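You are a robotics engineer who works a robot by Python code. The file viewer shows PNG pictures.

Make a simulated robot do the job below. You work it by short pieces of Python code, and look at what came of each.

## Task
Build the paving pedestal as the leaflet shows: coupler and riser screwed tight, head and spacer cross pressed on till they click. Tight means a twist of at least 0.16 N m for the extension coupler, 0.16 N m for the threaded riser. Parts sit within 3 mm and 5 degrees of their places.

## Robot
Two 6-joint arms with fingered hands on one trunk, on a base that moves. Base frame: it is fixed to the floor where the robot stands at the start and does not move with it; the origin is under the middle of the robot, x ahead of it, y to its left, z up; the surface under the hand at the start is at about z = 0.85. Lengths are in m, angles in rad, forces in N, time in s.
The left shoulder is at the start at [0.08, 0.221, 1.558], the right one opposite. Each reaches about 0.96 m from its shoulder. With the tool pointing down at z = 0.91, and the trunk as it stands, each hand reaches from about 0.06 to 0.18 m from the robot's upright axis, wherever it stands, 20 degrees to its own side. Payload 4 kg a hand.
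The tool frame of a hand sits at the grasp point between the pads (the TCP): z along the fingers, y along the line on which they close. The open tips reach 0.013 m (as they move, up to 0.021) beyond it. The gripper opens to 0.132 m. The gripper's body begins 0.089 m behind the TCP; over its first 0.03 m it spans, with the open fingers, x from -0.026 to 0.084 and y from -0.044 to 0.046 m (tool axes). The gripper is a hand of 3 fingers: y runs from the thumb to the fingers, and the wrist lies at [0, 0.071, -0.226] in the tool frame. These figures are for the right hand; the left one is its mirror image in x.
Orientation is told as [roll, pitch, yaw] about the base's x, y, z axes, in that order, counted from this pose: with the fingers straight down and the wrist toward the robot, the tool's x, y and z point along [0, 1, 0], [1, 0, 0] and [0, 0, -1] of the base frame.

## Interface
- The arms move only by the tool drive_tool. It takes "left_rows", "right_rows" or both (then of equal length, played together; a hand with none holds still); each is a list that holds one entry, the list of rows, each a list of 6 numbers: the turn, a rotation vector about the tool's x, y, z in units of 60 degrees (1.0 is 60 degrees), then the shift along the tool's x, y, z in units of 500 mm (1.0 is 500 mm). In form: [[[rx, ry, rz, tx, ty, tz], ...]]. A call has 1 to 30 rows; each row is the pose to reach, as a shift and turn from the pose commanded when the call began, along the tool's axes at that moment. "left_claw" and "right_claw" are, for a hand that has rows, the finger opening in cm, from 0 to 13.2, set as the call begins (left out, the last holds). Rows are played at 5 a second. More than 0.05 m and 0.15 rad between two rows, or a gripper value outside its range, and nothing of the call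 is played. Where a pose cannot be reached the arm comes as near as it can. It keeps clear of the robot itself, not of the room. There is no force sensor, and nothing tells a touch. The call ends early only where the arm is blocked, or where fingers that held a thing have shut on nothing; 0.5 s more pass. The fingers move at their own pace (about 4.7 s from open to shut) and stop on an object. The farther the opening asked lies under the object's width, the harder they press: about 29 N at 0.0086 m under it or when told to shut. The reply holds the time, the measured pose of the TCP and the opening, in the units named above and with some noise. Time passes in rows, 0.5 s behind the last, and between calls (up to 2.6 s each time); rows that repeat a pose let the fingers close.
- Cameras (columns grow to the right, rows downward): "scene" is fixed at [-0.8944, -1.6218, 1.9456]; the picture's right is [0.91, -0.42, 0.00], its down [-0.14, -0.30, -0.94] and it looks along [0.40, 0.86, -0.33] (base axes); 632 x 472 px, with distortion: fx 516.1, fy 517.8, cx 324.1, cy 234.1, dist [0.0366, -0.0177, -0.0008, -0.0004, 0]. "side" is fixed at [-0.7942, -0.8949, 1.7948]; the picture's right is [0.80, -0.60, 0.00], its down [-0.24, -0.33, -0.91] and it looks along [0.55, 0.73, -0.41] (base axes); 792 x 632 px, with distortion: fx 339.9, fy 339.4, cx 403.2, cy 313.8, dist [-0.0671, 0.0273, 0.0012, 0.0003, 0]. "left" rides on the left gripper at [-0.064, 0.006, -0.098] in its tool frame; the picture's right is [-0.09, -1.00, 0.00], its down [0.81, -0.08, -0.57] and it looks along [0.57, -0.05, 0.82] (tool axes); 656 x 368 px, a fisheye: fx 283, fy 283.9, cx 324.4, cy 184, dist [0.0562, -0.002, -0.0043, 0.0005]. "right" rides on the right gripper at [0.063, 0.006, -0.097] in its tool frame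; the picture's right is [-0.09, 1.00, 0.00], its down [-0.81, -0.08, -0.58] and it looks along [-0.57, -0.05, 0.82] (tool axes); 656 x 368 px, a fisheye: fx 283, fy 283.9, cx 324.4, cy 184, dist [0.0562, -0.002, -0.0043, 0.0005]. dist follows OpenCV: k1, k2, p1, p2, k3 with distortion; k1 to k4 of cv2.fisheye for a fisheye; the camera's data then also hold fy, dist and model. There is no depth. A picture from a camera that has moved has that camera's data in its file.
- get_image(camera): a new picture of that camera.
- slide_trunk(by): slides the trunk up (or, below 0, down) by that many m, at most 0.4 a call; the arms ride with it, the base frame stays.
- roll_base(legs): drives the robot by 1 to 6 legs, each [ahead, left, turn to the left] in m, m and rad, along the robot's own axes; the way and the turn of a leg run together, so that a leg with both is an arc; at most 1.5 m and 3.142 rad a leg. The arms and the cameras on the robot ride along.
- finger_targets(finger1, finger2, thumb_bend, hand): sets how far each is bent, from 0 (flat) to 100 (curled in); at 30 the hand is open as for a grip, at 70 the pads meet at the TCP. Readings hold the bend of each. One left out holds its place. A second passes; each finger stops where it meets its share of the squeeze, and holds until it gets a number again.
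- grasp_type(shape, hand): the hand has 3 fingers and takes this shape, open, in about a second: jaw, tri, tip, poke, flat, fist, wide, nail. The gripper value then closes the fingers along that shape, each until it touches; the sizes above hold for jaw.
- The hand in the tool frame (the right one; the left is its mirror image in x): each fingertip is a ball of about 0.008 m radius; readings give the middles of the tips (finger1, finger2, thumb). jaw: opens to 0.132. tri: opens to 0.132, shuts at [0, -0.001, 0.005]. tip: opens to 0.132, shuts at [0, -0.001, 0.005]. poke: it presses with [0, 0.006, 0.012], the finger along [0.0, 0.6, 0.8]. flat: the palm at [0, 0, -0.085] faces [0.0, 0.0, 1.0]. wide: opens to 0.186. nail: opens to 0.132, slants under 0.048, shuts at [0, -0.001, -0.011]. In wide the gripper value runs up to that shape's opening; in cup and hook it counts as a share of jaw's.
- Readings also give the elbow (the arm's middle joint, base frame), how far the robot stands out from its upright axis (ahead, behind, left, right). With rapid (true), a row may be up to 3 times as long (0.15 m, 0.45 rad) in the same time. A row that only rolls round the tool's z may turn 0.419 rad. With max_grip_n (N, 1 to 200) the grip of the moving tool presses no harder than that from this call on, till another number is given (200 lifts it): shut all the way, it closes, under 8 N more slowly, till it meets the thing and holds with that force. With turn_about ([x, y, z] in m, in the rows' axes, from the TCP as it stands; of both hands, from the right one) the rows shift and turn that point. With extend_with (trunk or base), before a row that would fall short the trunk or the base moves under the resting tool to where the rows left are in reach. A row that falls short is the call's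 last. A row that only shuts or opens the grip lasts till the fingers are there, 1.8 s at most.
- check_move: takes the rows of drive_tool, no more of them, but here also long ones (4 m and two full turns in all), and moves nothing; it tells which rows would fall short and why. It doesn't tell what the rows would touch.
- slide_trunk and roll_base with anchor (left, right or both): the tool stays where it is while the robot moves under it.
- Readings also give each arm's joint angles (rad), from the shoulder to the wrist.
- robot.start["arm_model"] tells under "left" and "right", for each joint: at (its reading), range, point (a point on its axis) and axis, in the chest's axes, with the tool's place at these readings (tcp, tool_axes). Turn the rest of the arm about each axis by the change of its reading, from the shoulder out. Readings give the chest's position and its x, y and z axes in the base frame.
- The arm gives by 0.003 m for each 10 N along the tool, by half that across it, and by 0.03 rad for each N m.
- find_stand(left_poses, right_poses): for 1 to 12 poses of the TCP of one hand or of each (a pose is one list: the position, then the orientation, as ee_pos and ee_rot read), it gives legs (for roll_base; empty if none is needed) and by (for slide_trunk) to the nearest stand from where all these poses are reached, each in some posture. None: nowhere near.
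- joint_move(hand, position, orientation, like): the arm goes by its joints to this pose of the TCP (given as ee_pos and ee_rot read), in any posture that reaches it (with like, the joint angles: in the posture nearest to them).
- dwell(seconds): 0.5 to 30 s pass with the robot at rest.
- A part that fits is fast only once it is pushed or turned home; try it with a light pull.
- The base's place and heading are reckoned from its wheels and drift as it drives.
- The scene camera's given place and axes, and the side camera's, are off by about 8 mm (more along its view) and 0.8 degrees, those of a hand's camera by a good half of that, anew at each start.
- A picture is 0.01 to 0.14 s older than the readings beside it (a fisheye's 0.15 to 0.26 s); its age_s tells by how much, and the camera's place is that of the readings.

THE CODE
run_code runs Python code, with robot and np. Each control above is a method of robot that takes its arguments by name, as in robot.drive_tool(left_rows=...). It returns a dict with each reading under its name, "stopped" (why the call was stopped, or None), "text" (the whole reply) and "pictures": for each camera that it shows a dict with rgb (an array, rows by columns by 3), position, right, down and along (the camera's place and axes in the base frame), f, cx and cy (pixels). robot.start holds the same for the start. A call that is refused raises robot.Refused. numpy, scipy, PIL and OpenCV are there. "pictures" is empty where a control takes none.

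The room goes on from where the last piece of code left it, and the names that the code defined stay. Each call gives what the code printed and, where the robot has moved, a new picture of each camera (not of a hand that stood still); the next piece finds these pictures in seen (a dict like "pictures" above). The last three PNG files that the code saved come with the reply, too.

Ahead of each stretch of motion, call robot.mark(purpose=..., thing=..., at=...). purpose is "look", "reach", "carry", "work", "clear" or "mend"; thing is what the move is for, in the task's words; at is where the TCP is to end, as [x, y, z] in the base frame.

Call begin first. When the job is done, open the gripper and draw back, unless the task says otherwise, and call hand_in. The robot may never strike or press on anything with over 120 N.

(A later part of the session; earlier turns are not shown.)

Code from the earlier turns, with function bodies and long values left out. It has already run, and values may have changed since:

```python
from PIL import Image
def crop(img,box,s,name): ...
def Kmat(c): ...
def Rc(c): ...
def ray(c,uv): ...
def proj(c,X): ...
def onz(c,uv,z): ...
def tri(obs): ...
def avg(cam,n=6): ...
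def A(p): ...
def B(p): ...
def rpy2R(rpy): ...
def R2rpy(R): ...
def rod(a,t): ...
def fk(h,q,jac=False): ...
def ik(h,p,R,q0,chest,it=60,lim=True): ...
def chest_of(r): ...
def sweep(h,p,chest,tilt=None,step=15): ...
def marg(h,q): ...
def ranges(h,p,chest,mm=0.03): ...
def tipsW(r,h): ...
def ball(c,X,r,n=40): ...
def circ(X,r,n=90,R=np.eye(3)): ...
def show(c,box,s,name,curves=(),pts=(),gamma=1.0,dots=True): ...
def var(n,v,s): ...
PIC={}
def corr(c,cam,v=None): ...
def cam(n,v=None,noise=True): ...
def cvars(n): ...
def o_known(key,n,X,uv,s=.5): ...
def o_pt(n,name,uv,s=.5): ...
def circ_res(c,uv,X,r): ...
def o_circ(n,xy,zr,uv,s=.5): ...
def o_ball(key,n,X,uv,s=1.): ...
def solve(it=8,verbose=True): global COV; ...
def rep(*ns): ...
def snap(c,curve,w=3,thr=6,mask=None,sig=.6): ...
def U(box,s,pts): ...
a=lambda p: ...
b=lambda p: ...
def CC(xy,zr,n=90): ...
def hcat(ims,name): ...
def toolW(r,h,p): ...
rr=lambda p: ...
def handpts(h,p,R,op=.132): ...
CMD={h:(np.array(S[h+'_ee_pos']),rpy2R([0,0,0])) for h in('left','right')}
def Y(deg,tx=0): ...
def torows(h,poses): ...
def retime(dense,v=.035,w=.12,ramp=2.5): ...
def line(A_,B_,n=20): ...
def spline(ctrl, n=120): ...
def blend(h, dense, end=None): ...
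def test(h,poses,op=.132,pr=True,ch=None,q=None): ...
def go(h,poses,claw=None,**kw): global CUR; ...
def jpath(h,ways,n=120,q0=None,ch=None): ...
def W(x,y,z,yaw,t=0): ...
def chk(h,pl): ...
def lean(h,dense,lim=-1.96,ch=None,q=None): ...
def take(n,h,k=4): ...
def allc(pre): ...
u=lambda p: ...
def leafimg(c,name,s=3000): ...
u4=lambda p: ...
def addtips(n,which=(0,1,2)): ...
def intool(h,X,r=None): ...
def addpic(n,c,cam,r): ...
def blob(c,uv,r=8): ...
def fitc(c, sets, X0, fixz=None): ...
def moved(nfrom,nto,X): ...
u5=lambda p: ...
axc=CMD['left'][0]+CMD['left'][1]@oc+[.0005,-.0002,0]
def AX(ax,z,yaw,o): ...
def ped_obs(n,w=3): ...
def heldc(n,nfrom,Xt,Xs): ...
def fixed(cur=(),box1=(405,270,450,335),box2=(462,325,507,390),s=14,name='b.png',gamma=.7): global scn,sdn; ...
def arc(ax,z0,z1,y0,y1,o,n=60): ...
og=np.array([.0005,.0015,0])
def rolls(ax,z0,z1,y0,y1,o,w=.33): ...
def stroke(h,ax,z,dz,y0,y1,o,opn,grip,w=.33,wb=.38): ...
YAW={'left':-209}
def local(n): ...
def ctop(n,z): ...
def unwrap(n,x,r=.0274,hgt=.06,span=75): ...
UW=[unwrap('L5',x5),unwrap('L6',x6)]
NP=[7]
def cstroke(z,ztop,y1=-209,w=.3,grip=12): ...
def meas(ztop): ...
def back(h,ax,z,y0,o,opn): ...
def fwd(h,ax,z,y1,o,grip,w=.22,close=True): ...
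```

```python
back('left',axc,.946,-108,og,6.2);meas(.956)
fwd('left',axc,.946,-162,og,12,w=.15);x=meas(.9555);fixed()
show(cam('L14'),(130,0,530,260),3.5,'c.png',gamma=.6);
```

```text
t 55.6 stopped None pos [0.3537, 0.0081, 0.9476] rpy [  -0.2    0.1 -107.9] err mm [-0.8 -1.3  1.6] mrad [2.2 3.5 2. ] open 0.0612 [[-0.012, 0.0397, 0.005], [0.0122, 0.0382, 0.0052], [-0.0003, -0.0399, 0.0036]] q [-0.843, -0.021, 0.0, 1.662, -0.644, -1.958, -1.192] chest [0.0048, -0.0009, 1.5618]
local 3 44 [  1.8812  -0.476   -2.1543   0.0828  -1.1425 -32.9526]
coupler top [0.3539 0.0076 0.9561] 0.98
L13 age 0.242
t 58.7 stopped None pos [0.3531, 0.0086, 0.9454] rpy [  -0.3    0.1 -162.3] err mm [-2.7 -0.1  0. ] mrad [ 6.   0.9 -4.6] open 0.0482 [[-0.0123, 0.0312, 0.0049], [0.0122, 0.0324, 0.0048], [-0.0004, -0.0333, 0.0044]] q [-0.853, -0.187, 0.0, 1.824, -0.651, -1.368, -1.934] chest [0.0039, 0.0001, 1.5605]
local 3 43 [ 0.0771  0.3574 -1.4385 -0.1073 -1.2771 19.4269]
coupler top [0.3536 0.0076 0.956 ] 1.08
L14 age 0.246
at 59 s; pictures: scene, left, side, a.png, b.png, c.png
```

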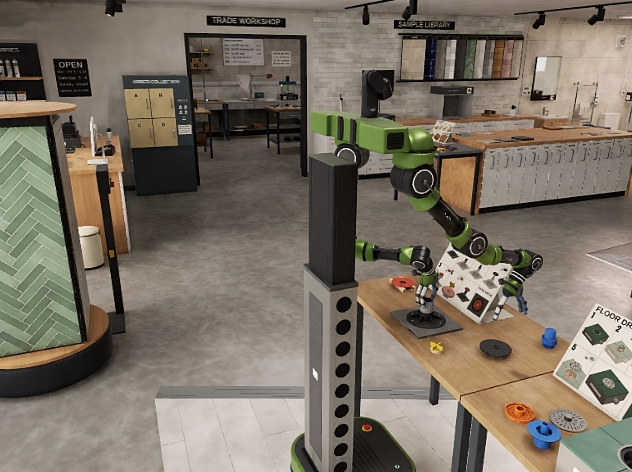

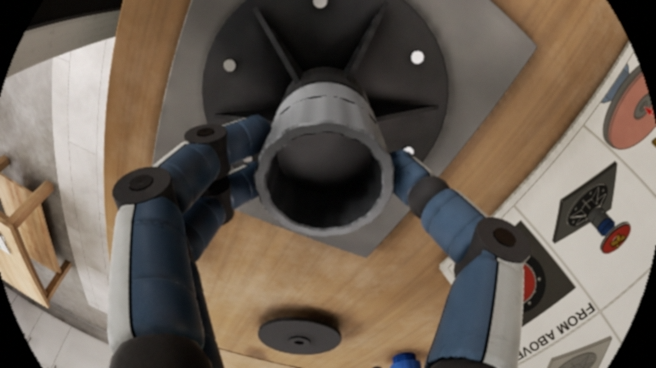

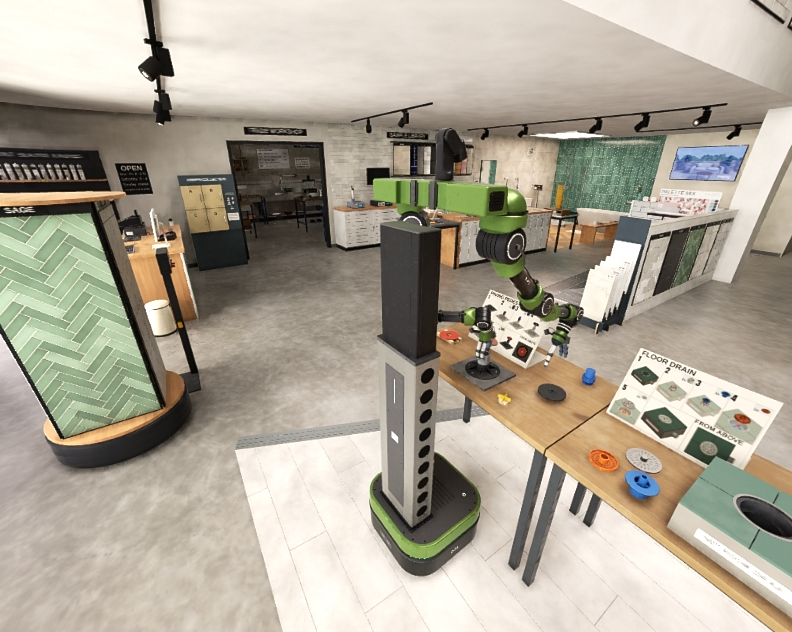

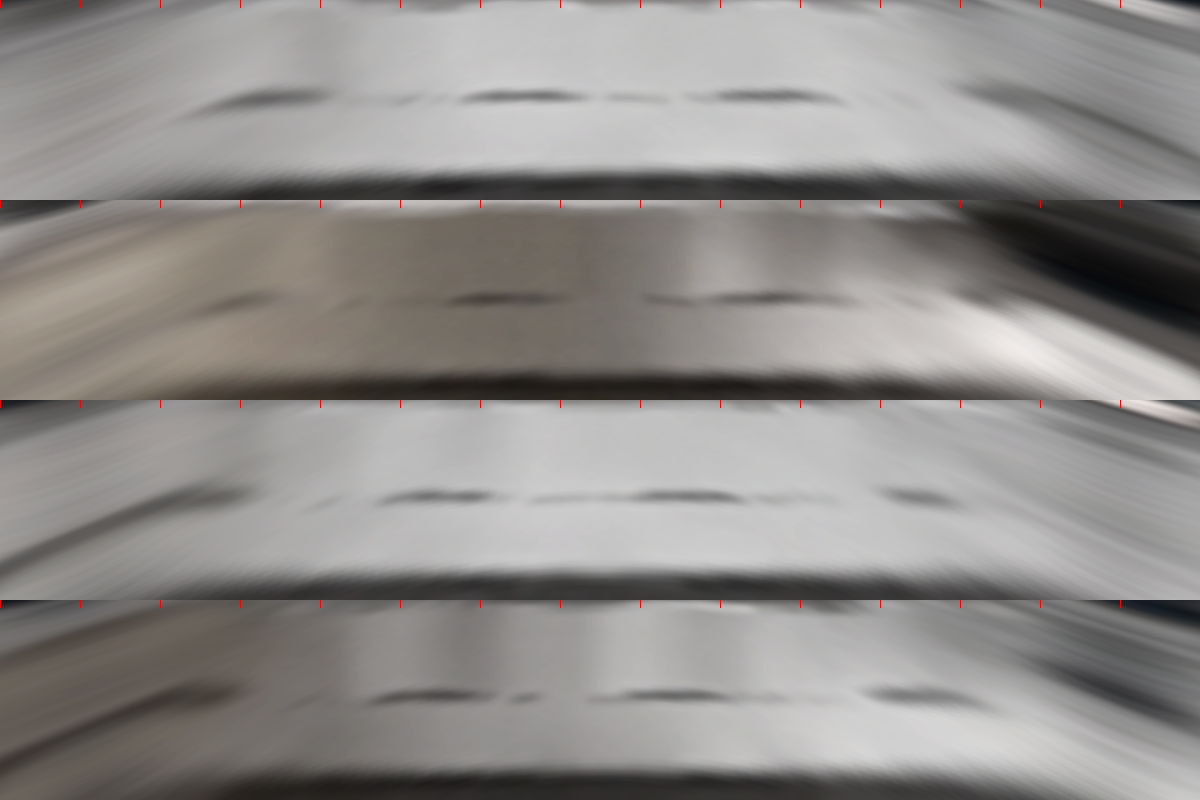

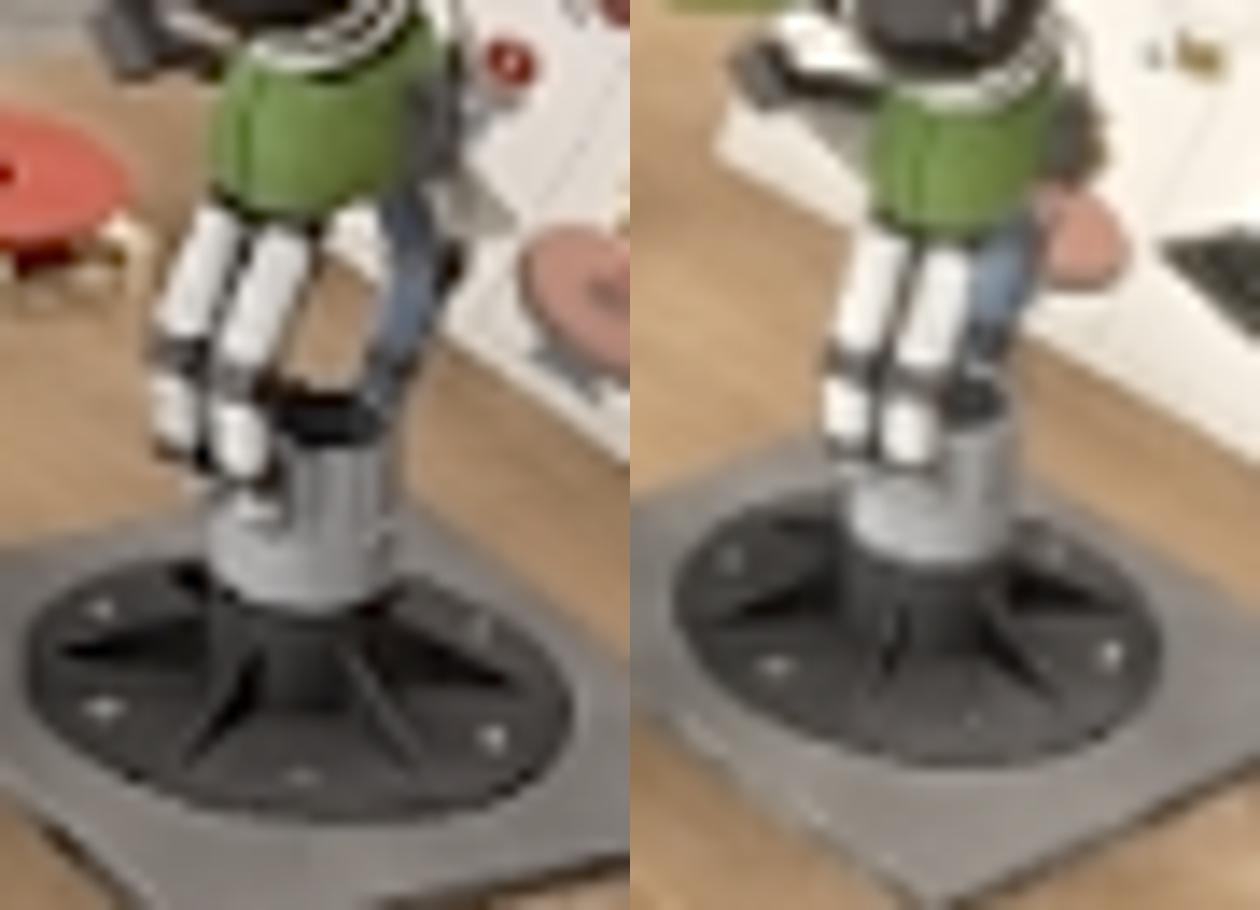

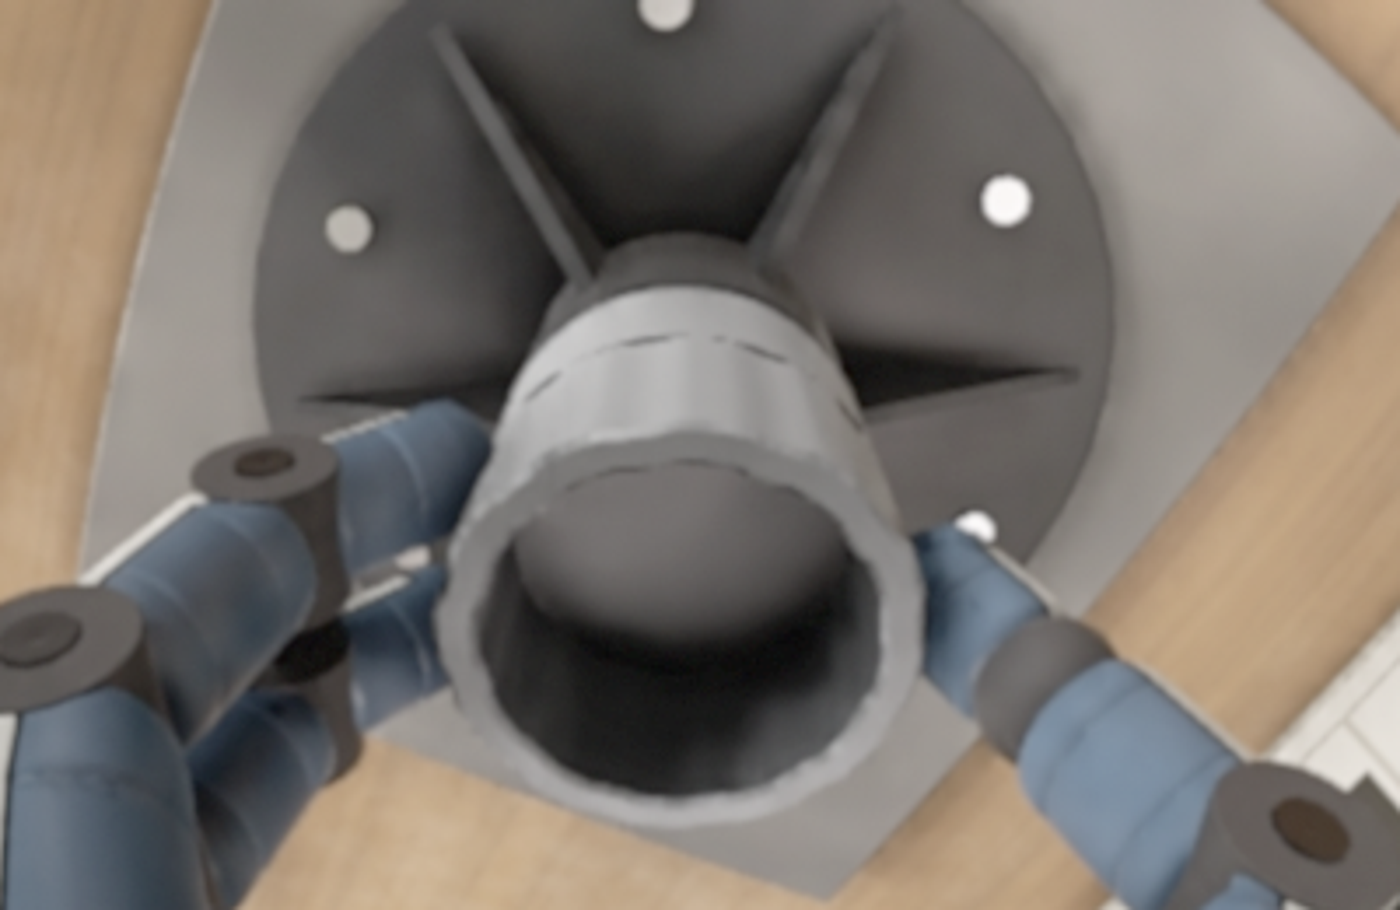

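```python
fwd('left',axc,CMD['left'][0][2],-207,og,12,w=.15,close=False);x=meas(.9555);fixed()
show(cam('L15'),(130,0,530,260),3.5,'c.png',gamma=.6);
```

```text
t 60.6 stopped None pos [0.3557, 0.0076, 0.9437] rpy [ -0.1  -0.1 153. ] err mm [-0.4  0.  -1.2] mrad [ 2.2 -0.   0.6] open 0.0483 [[-0.0123, 0.0312, 0.0049], [0.0122, 0.0324, 0.0048], [-0.0004, -0.0333, 0.0044]] q [-0.712, -0.278, 0.0, 1.901, -0.194, -0.948, -2.843] chest [0.0039, 0.0004, 1.5605]
local 2 41 [ 0.0073 -0.7504 -1.3007 -0.5254  0.8437  0.3712]
coupler top [0.3535 0.0078 0.9547] 0.91
L15 age 0.239
at 61 s; pictures: scene, left, side, a.png, b.png, c.png
```

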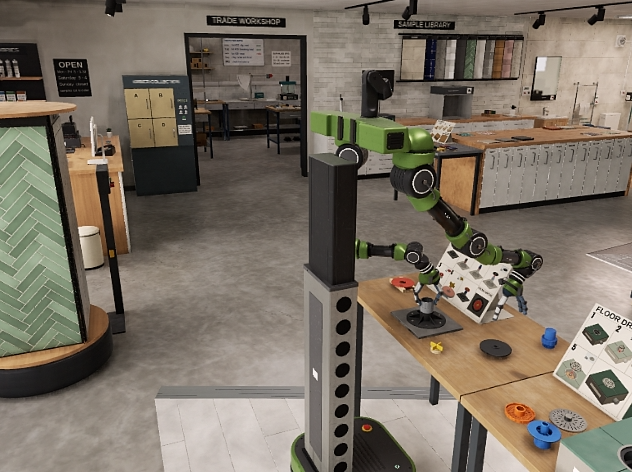

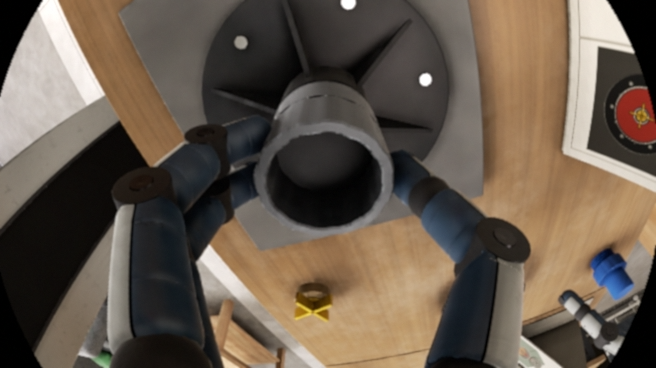

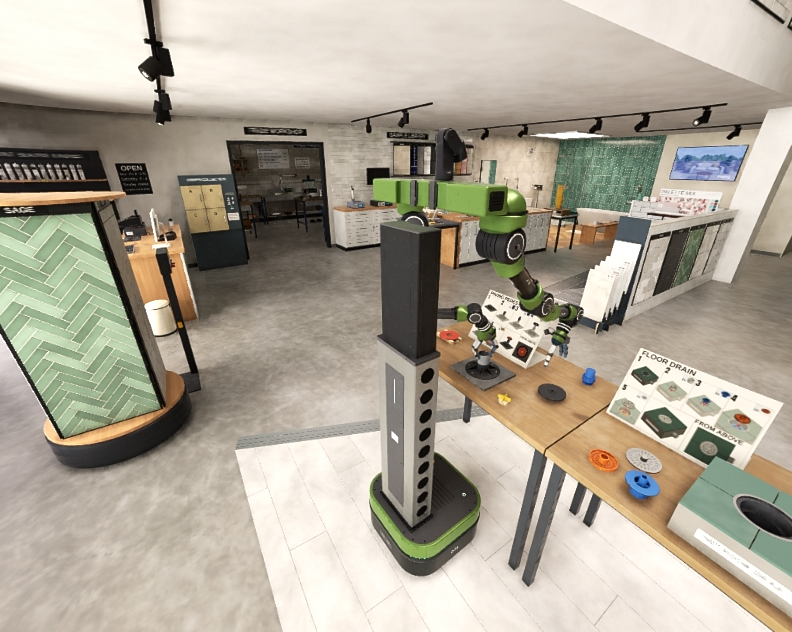

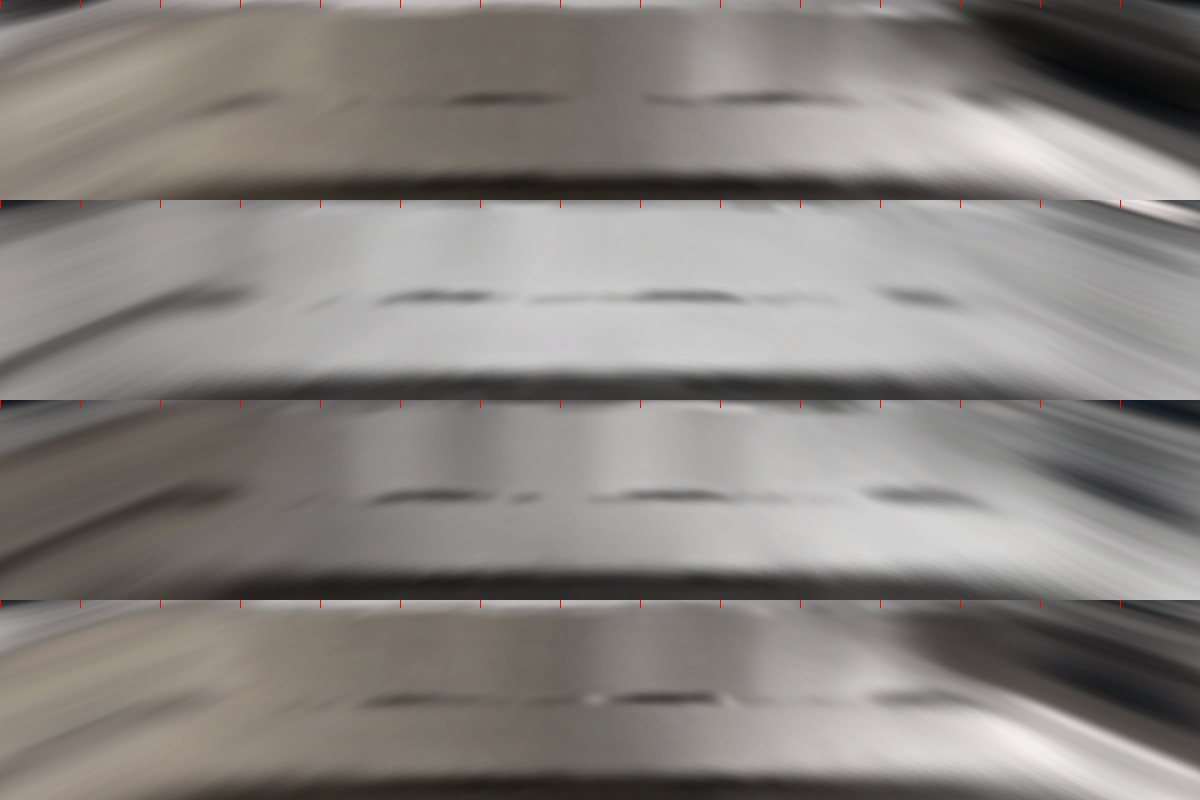

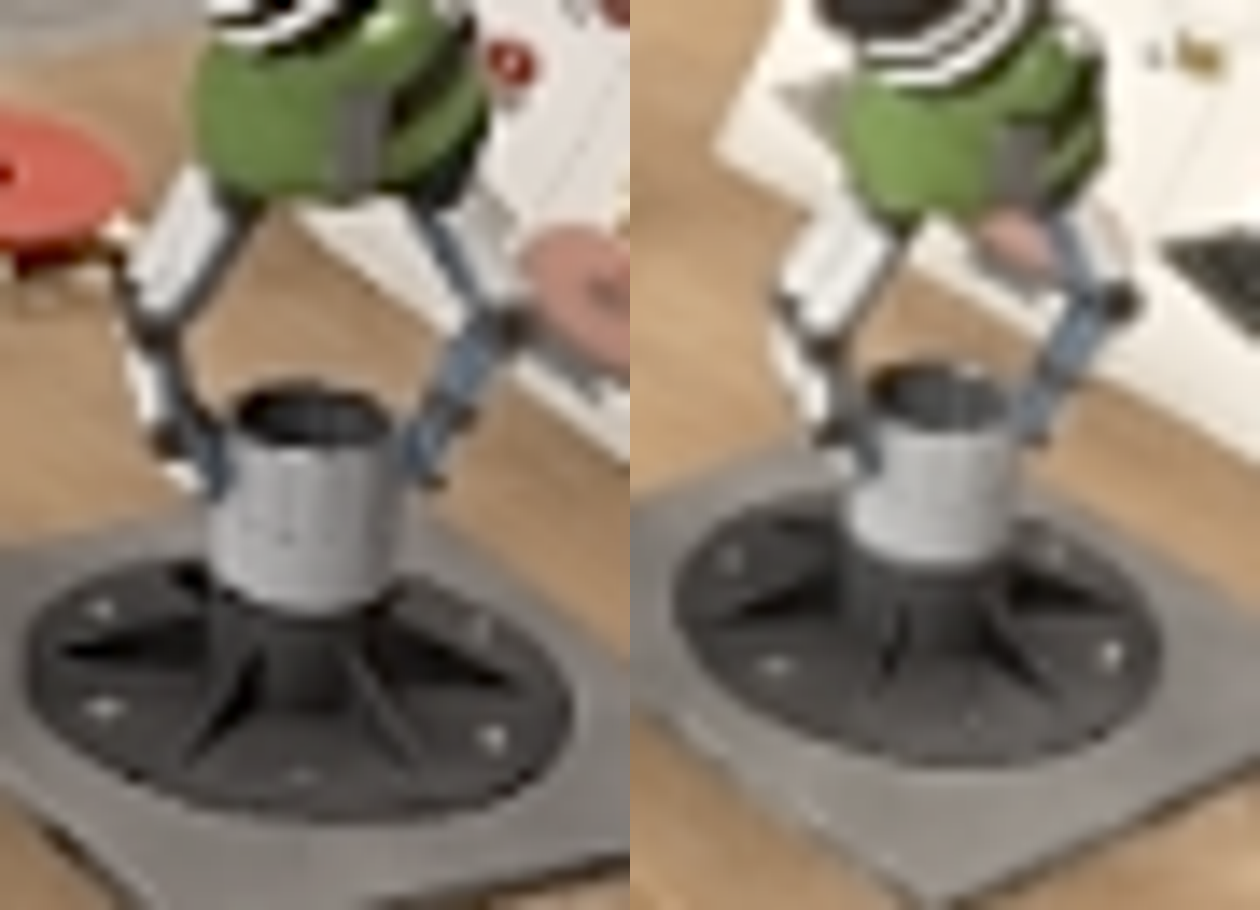

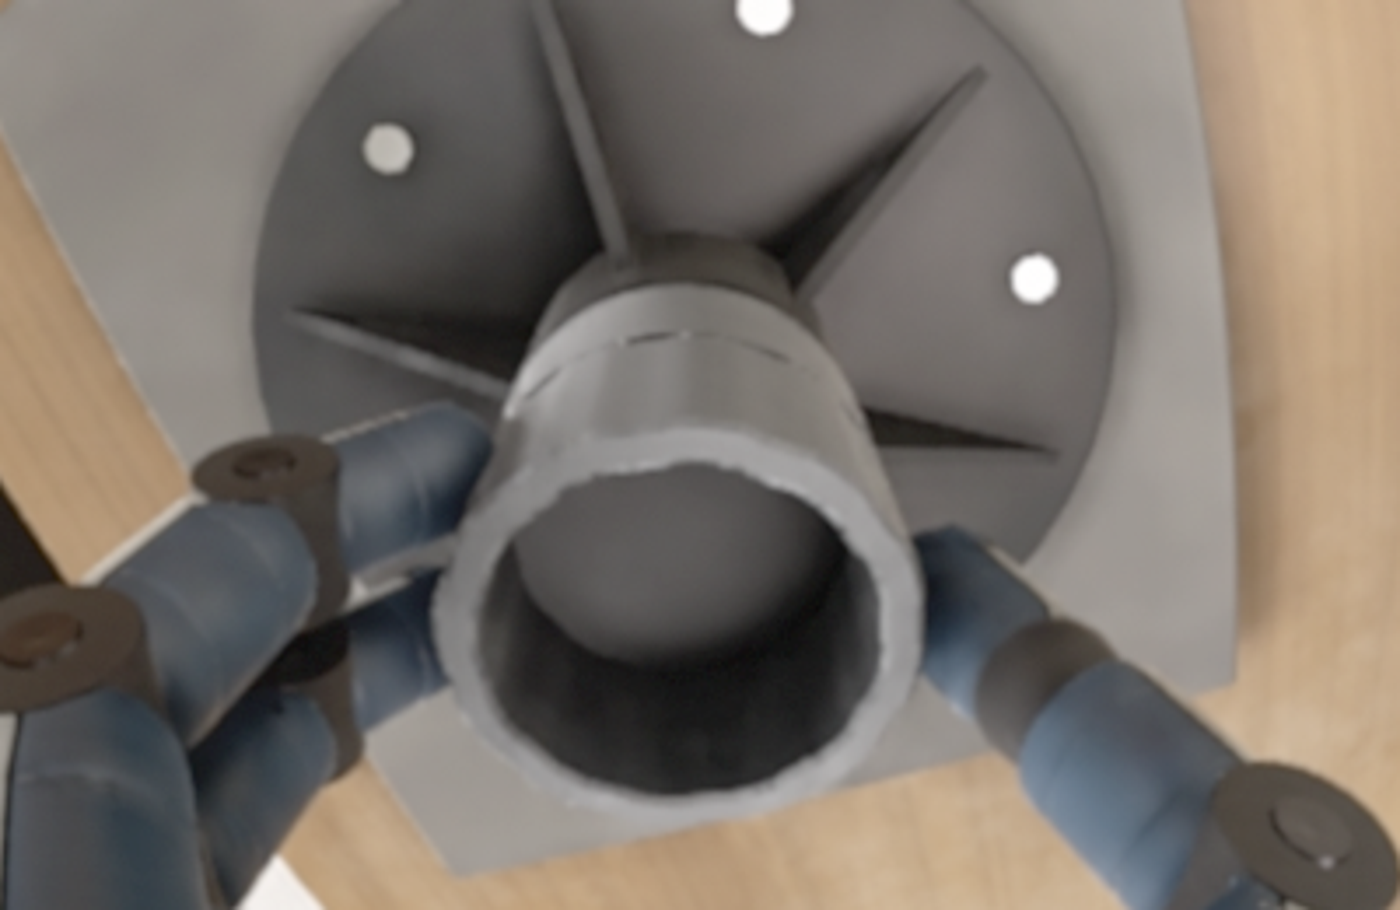

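```python
back('left',axc,.945,-107,og,6.2);meas(.9547)
fwd('left',axc,.945,-210,og,12,w=.22);x=meas(.954);fixed()
show(cam('L17'),(130,0,530,260),3.5,'c.png',gamma=.6);
```

```text
t 63.4 stopped None pos [0.3525, 0.0087, 0.9457] rpy [   0.1    0.1 -107.1] err mm [-2.  -0.7  0.7] mrad [ 0.7 -1.2 -2.5] open 0.0616 [[-0.0113, 0.0393, 0.0042], [0.0121, 0.0388, 0.0055], [0.0004, -0.0405, 0.004]] q [-0.843, -0.021, 0.0, 1.658, -0.639, -1.962, -1.178] chest [0.0037, -0.0001, 1.5626]
local 4 44 [  0.9869   0.2973  -1.4485  -0.6241  -2.6818 -22.4641]
coupler top [0.354  0.0077 0.955 ] 0.92
L16 age 0.229
t 66.8 stopped None pos [0.3558, 0.0074, 0.9432] rpy [ -0.2   0.  150.2] err mm [-0.3 -0.1 -0.7] mrad [ 2.6 -1.5  4. ] open 0.0487 [[-0.0123, 0.0314, 0.005], [0.0118, 0.0317, 0.0047], [-0.0001, -0.0349, 0.003]] q [-0.703, -0.281, 0.0, 1.901, -0.15, -0.934, -2.916] chest [0.0048, 0.001, 1.5619]
local 2 45 [-0.2244  1.2739 -2.7654  0.4918  1.2389 19.4556]
coupler top [0.3534 0.0077 0.9533] 0.88
L17 age 0.249
at 67 s; pictures: scene, left, side, a.png, b.png, c.png
```

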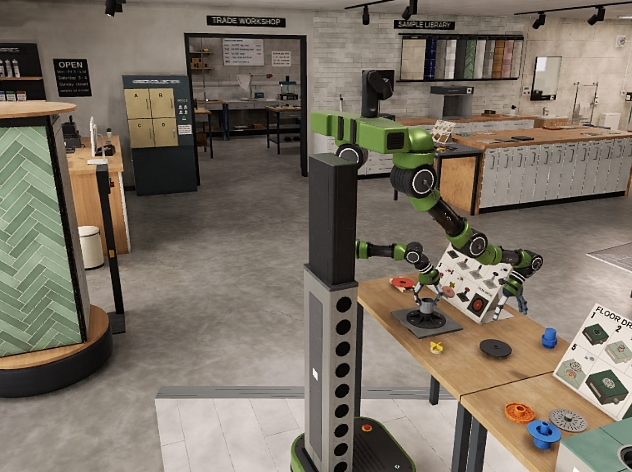

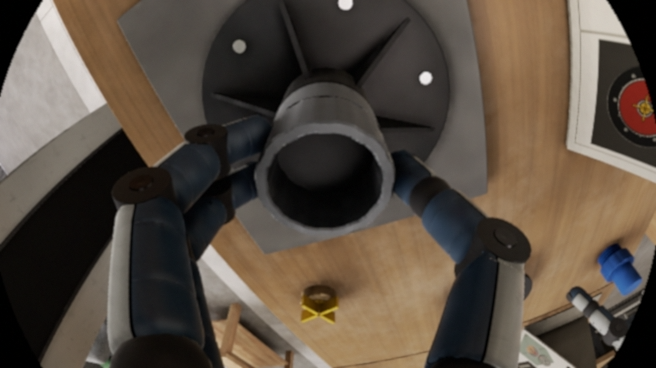

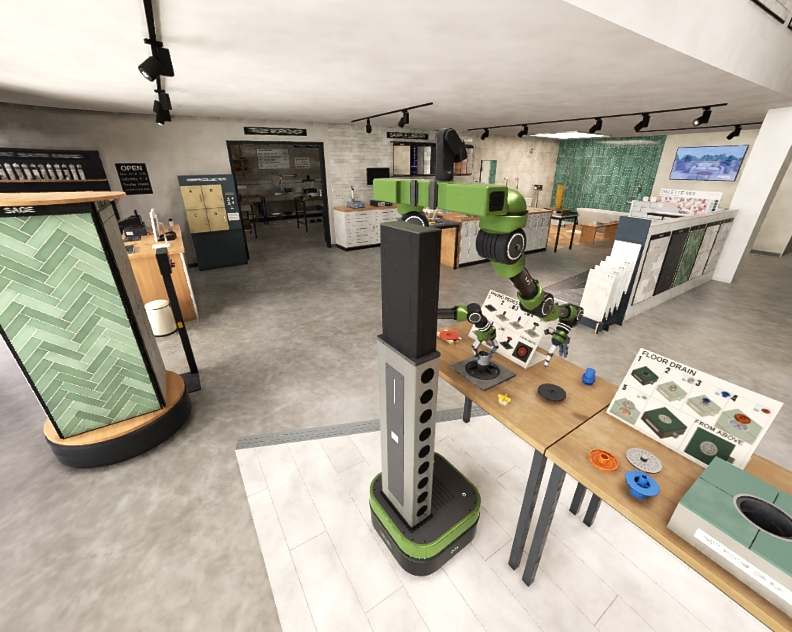

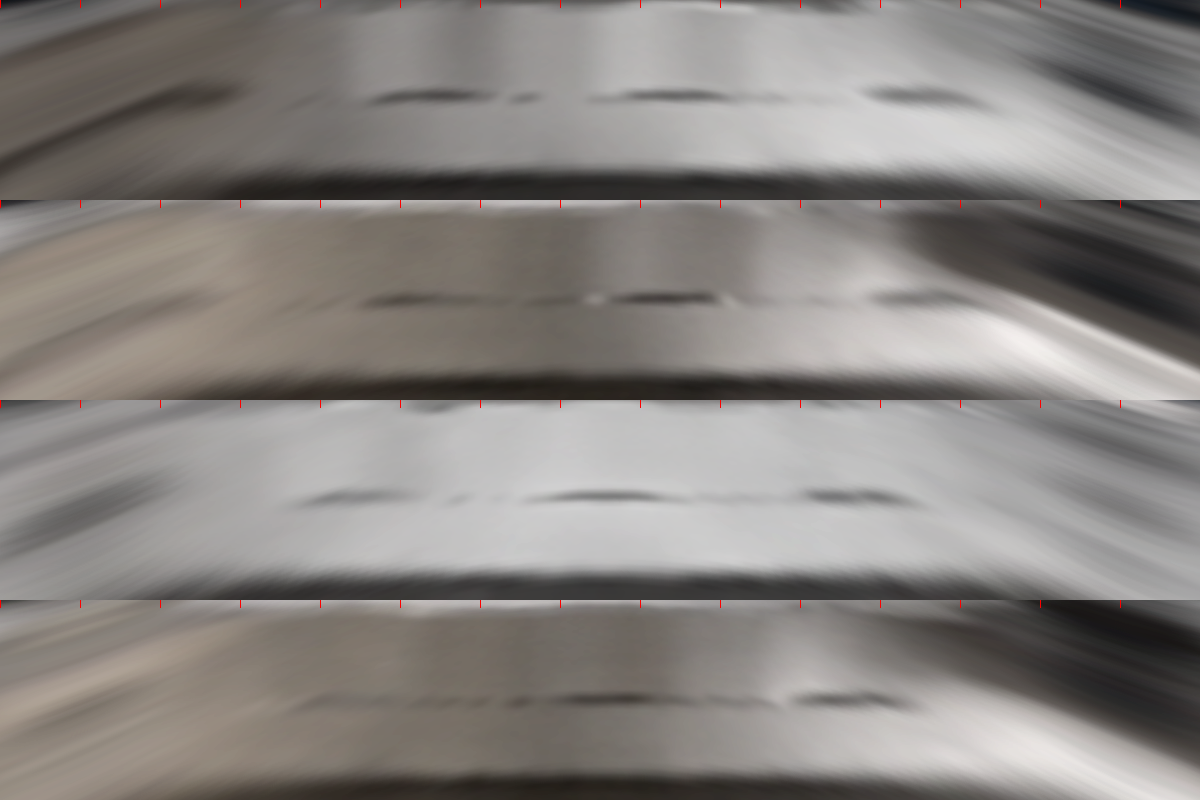

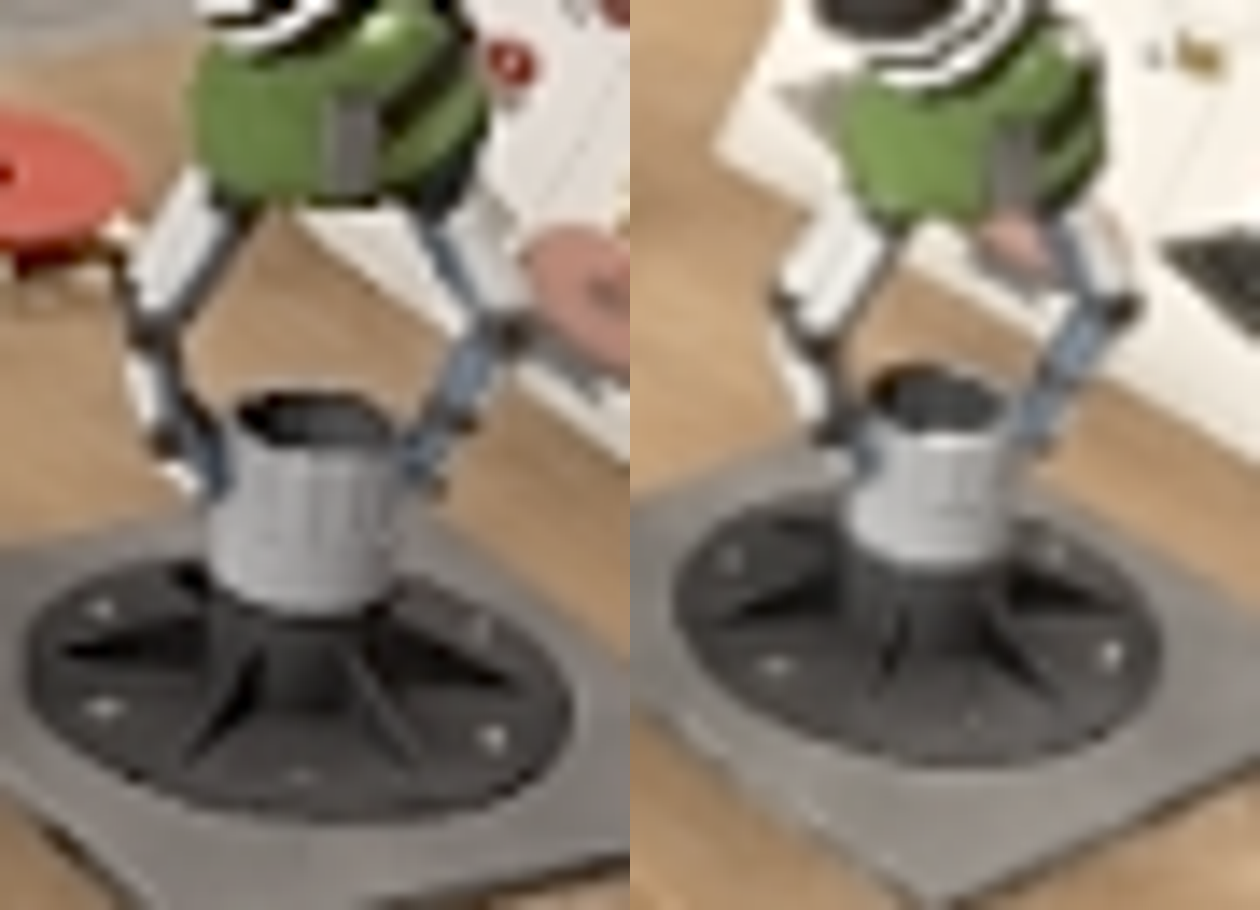

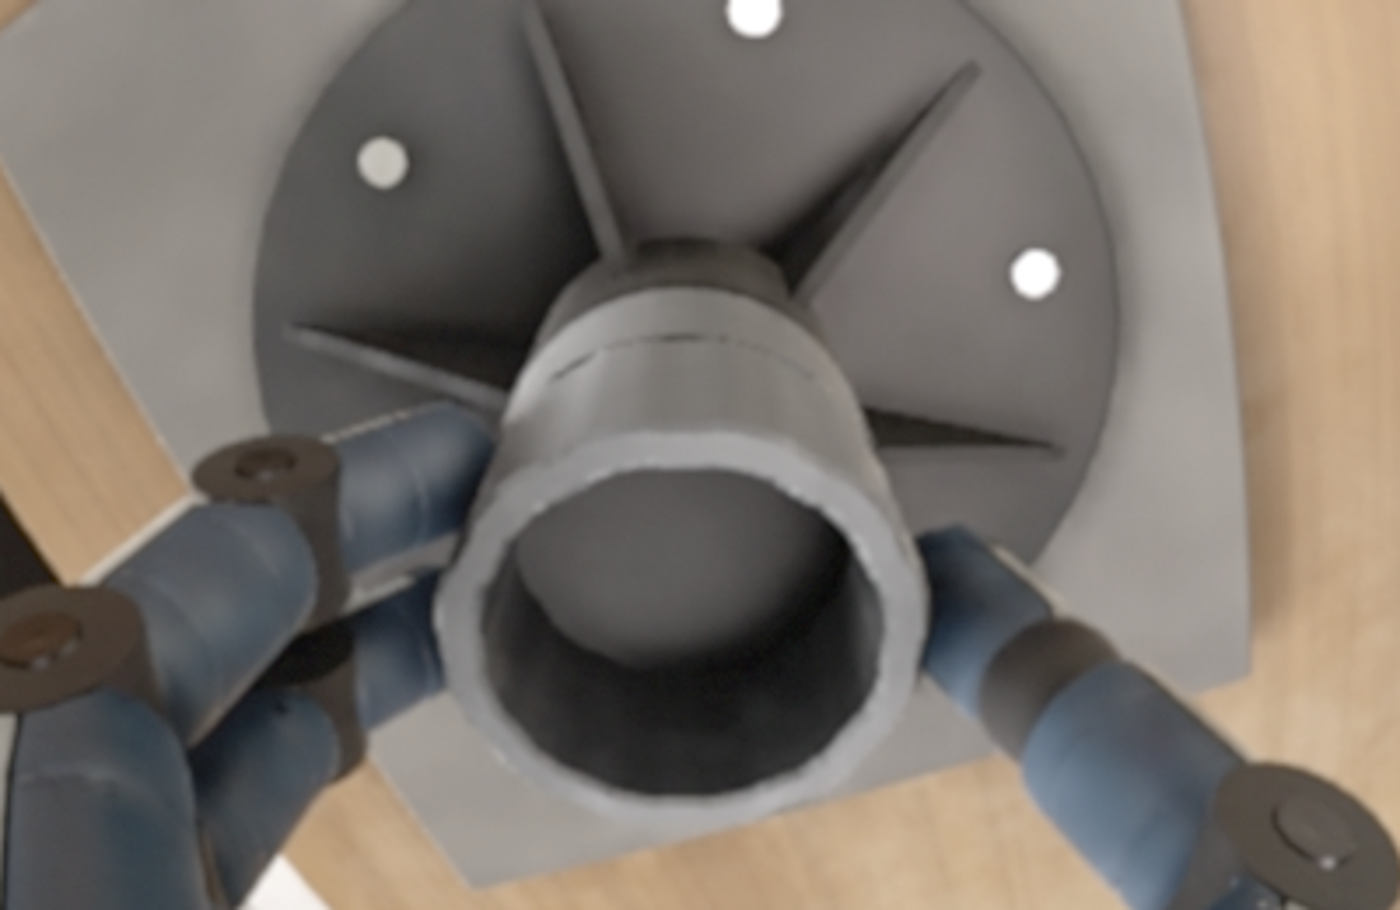

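```python
back('left',axc,.944,-107,og,6.2);meas(.9535)
fwd('left',axc,.944,-210,og,12,w=.22);x=meas(.953);fixed()
show(cam('L19'),(130,0,530,260),3.5,'c.png',gamma=.6);
```

```text
t 69.6 stopped None pos [0.3524, 0.0096, 0.9437] rpy [   0.     0.1 -106.9] err mm [-2.1  0.2 -0.3] mrad [ 1.9 -0.6  1.5] open 0.0619 [[-0.0113, 0.0395, 0.0052], [0.0111, 0.0391, 0.0056], [-0.0003, -0.0402, 0.004]] q [-0.843, -0.021, 0.0, 1.655, -0.639, -1.962, -1.175] chest [0.0045, -0.0017, 1.5625]
local 3 43 [  0.5974   0.2611  -2.4702  -0.4164   0.2319 -32.0359]
coupler top [0.3541 0.0077 0.9534] 0.98
L18 age 0.239
t 73.1 stopped None pos [0.355, 0.0088, 0.9428] rpy [ -0.4   0.  149.9] err mm [-1.1  1.3 -0.1] mrad [ 6.1 -3.5 -2. ] open 0.0476 [[-0.0124, 0.0313, 0.0047], [0.0115, 0.0325, 0.0062], [0.0004, -0.0335, 0.0049]] q [-0.702, -0.279, 0.0, 1.895, -0.148, -0.929, -2.922] chest [0.0044, -0.0001, 1.5618]
local 2 43 [ 0.5693  0.388  -1.2331  0.4038  0.8506 12.1564]
coupler top [0.3536 0.0079 0.9525] 0.99
L19 age 0.242
at 73 s; pictures: scene, side, a.png, b.png, c.png
```

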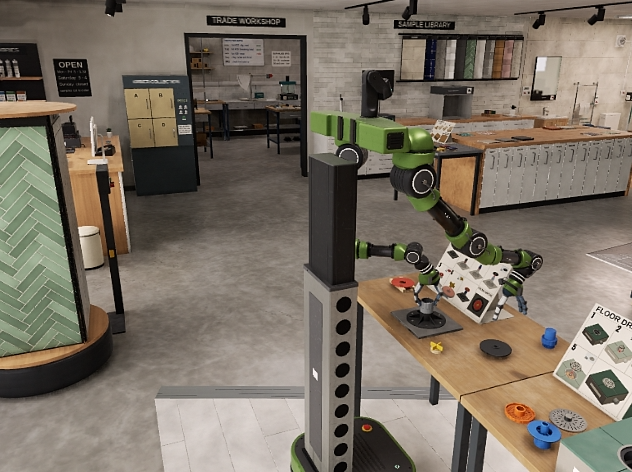

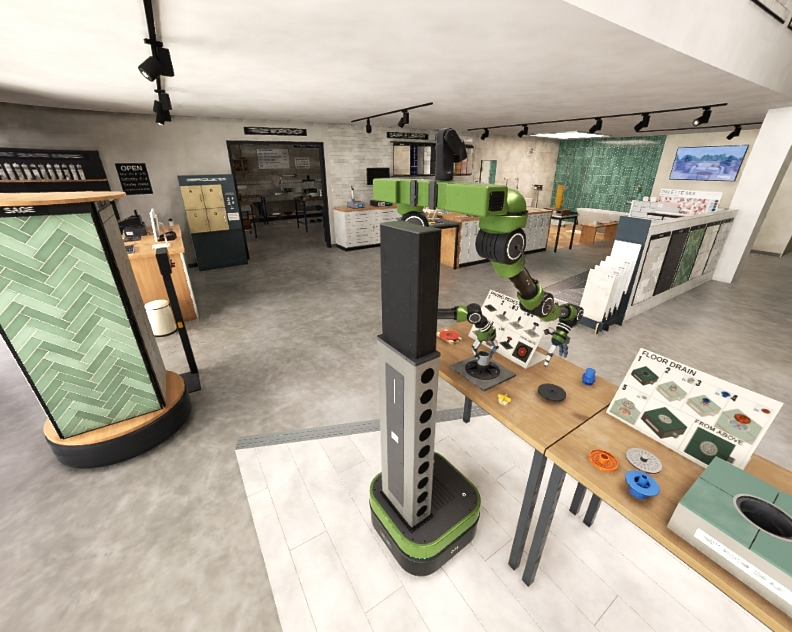

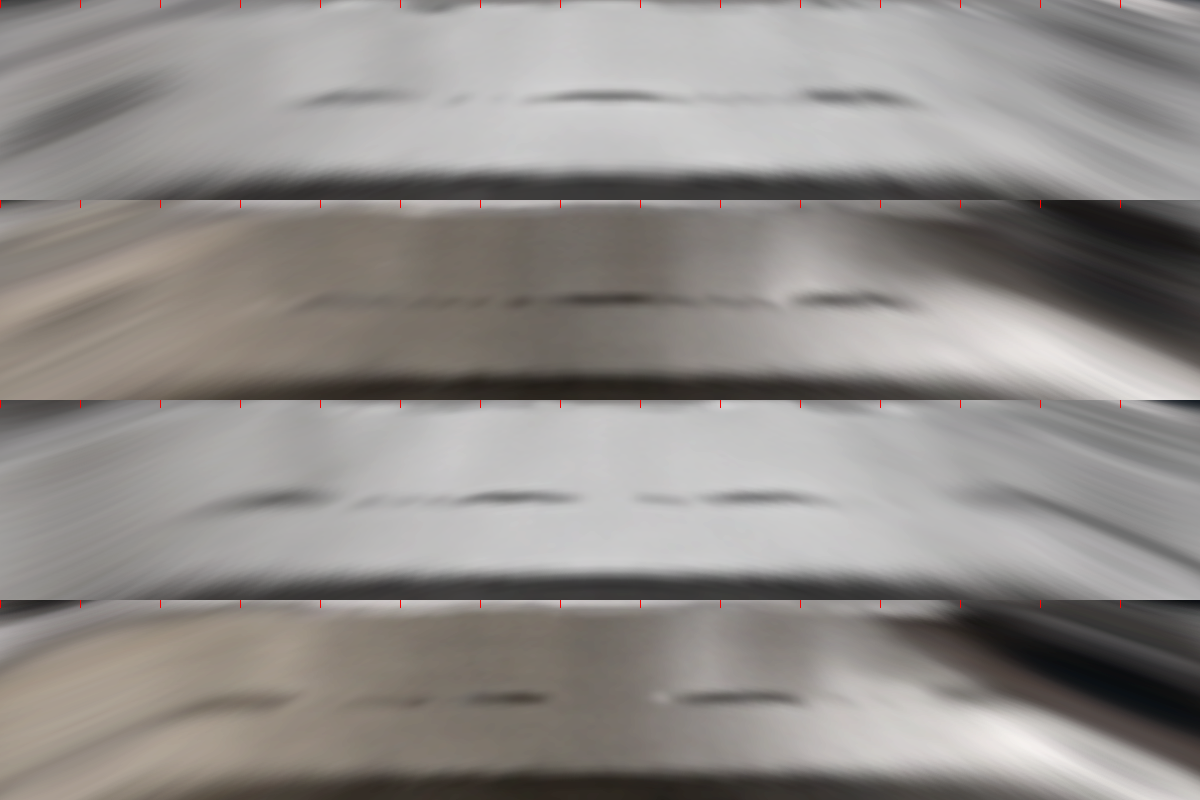

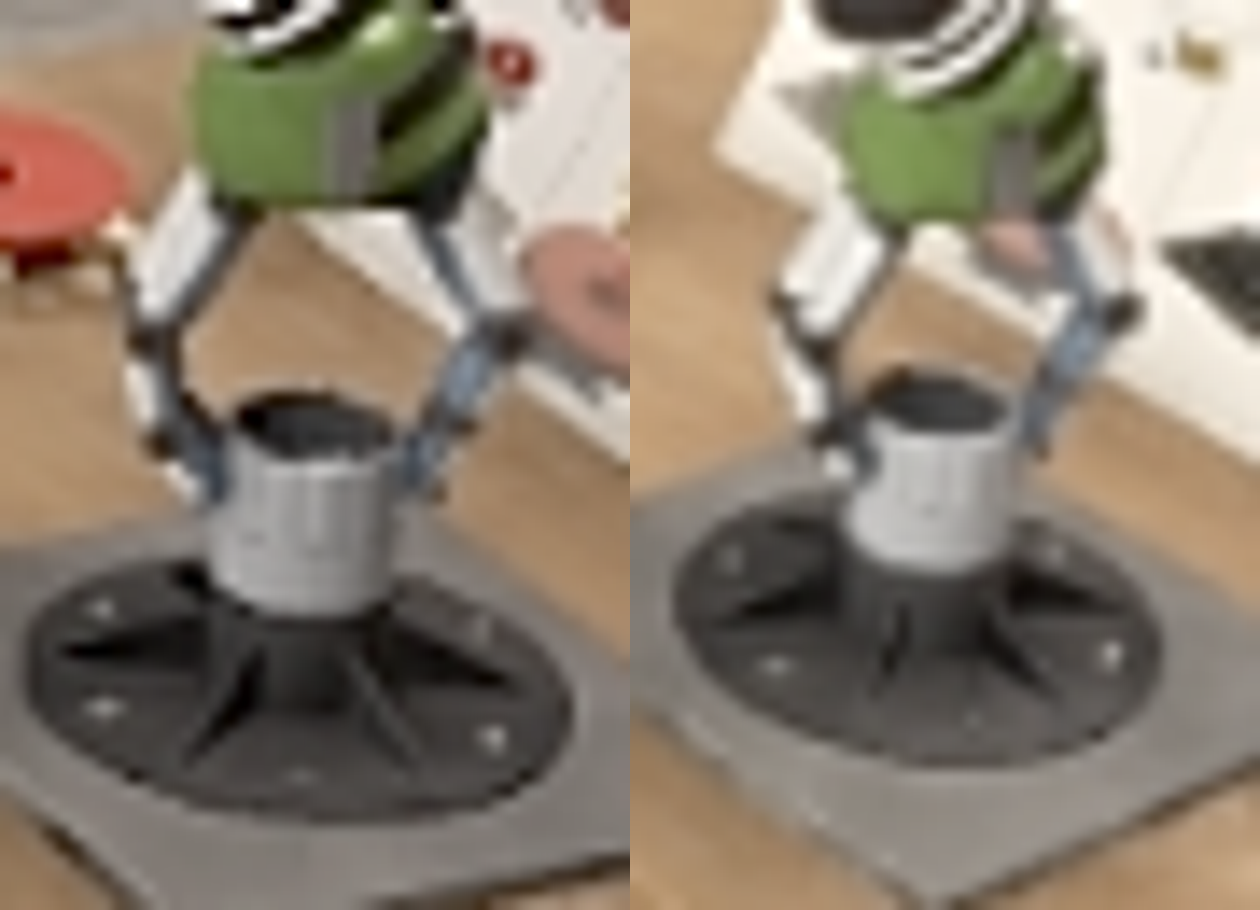

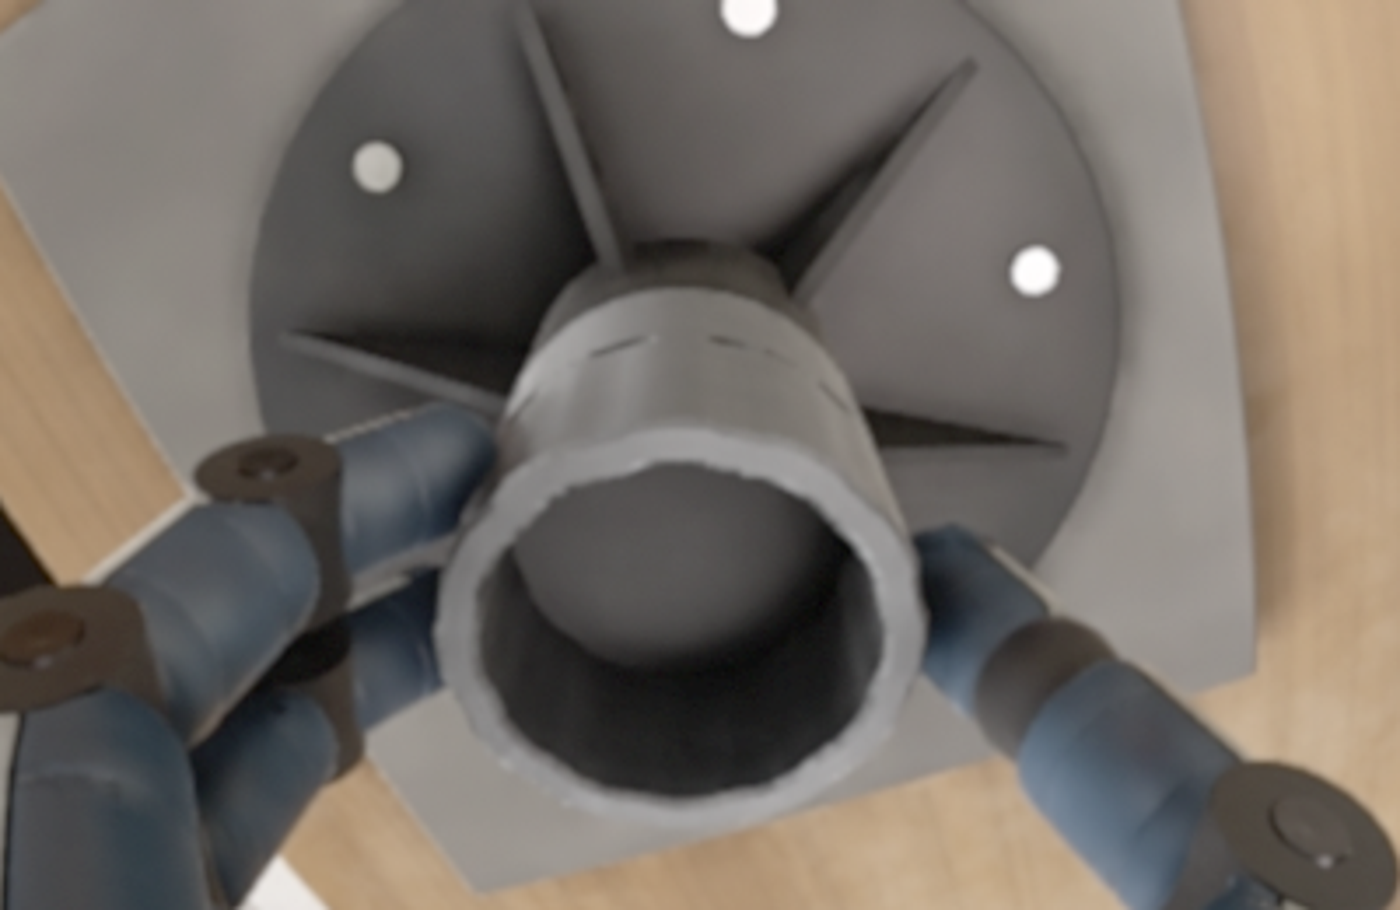

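```python
back('left',axc,.943,-107,og,6.2);meas(.9525)
fwd('left',axc,.943,-210,og,12,w=.22);x=meas(.952);fixed()
show(cam('L21'),(130,0,530,260),3.5,'c.png',gamma=.6);
```

```text
t 75.9 stopped None pos [0.3522, 0.0099, 0.942] rpy [   0.1    0.  -107.1] err mm [-2.3  0.5 -1. ] mrad [-0.6 -1.9 -2.5] open 0.0624 [[-0.0119, 0.0386, 0.006], [0.0129, 0.0383, 0.006], [0.0009, -0.0396, 0.0038]] q [-0.845, -0.021, 0.0, 1.651, -0.639, -1.957, -1.173] chest [0.004, -0.0007, 1.5619]
local 4 42 [  0.369   -0.2904  -0.3921  -2.4806  -1.0126 -15.2174]
coupler top [0.3541 0.0077 0.9525] 1.05
L20 age 0.248
t 79.4 stopped None pos [0.3536, 0.0047, 0.9408] rpy [ -0.1  -0.1 150.7] err mm [-2.5 -2.8 -1.1] mrad [ 2.2 -0.1 12. ] open 0.0484 [[-0.0118, 0.033, 0.0048], [0.012, 0.0308, 0.0051], [0.0006, -0.033, 0.0036]] q [-0.714, -0.276, 0.0, 1.888, -0.166, -0.929, -2.889] chest [0.0028, -0.0027, 1.5628]
local 2 42 [-0.0245 -0.8374 -0.794  -0.1314  1.0563  6.6011]
coupler top [0.3537 0.008  0.9519] 1.01
L21 age 0.252
at 79 s; pictures: scene, left, side, a.png, b.png, c.png
```

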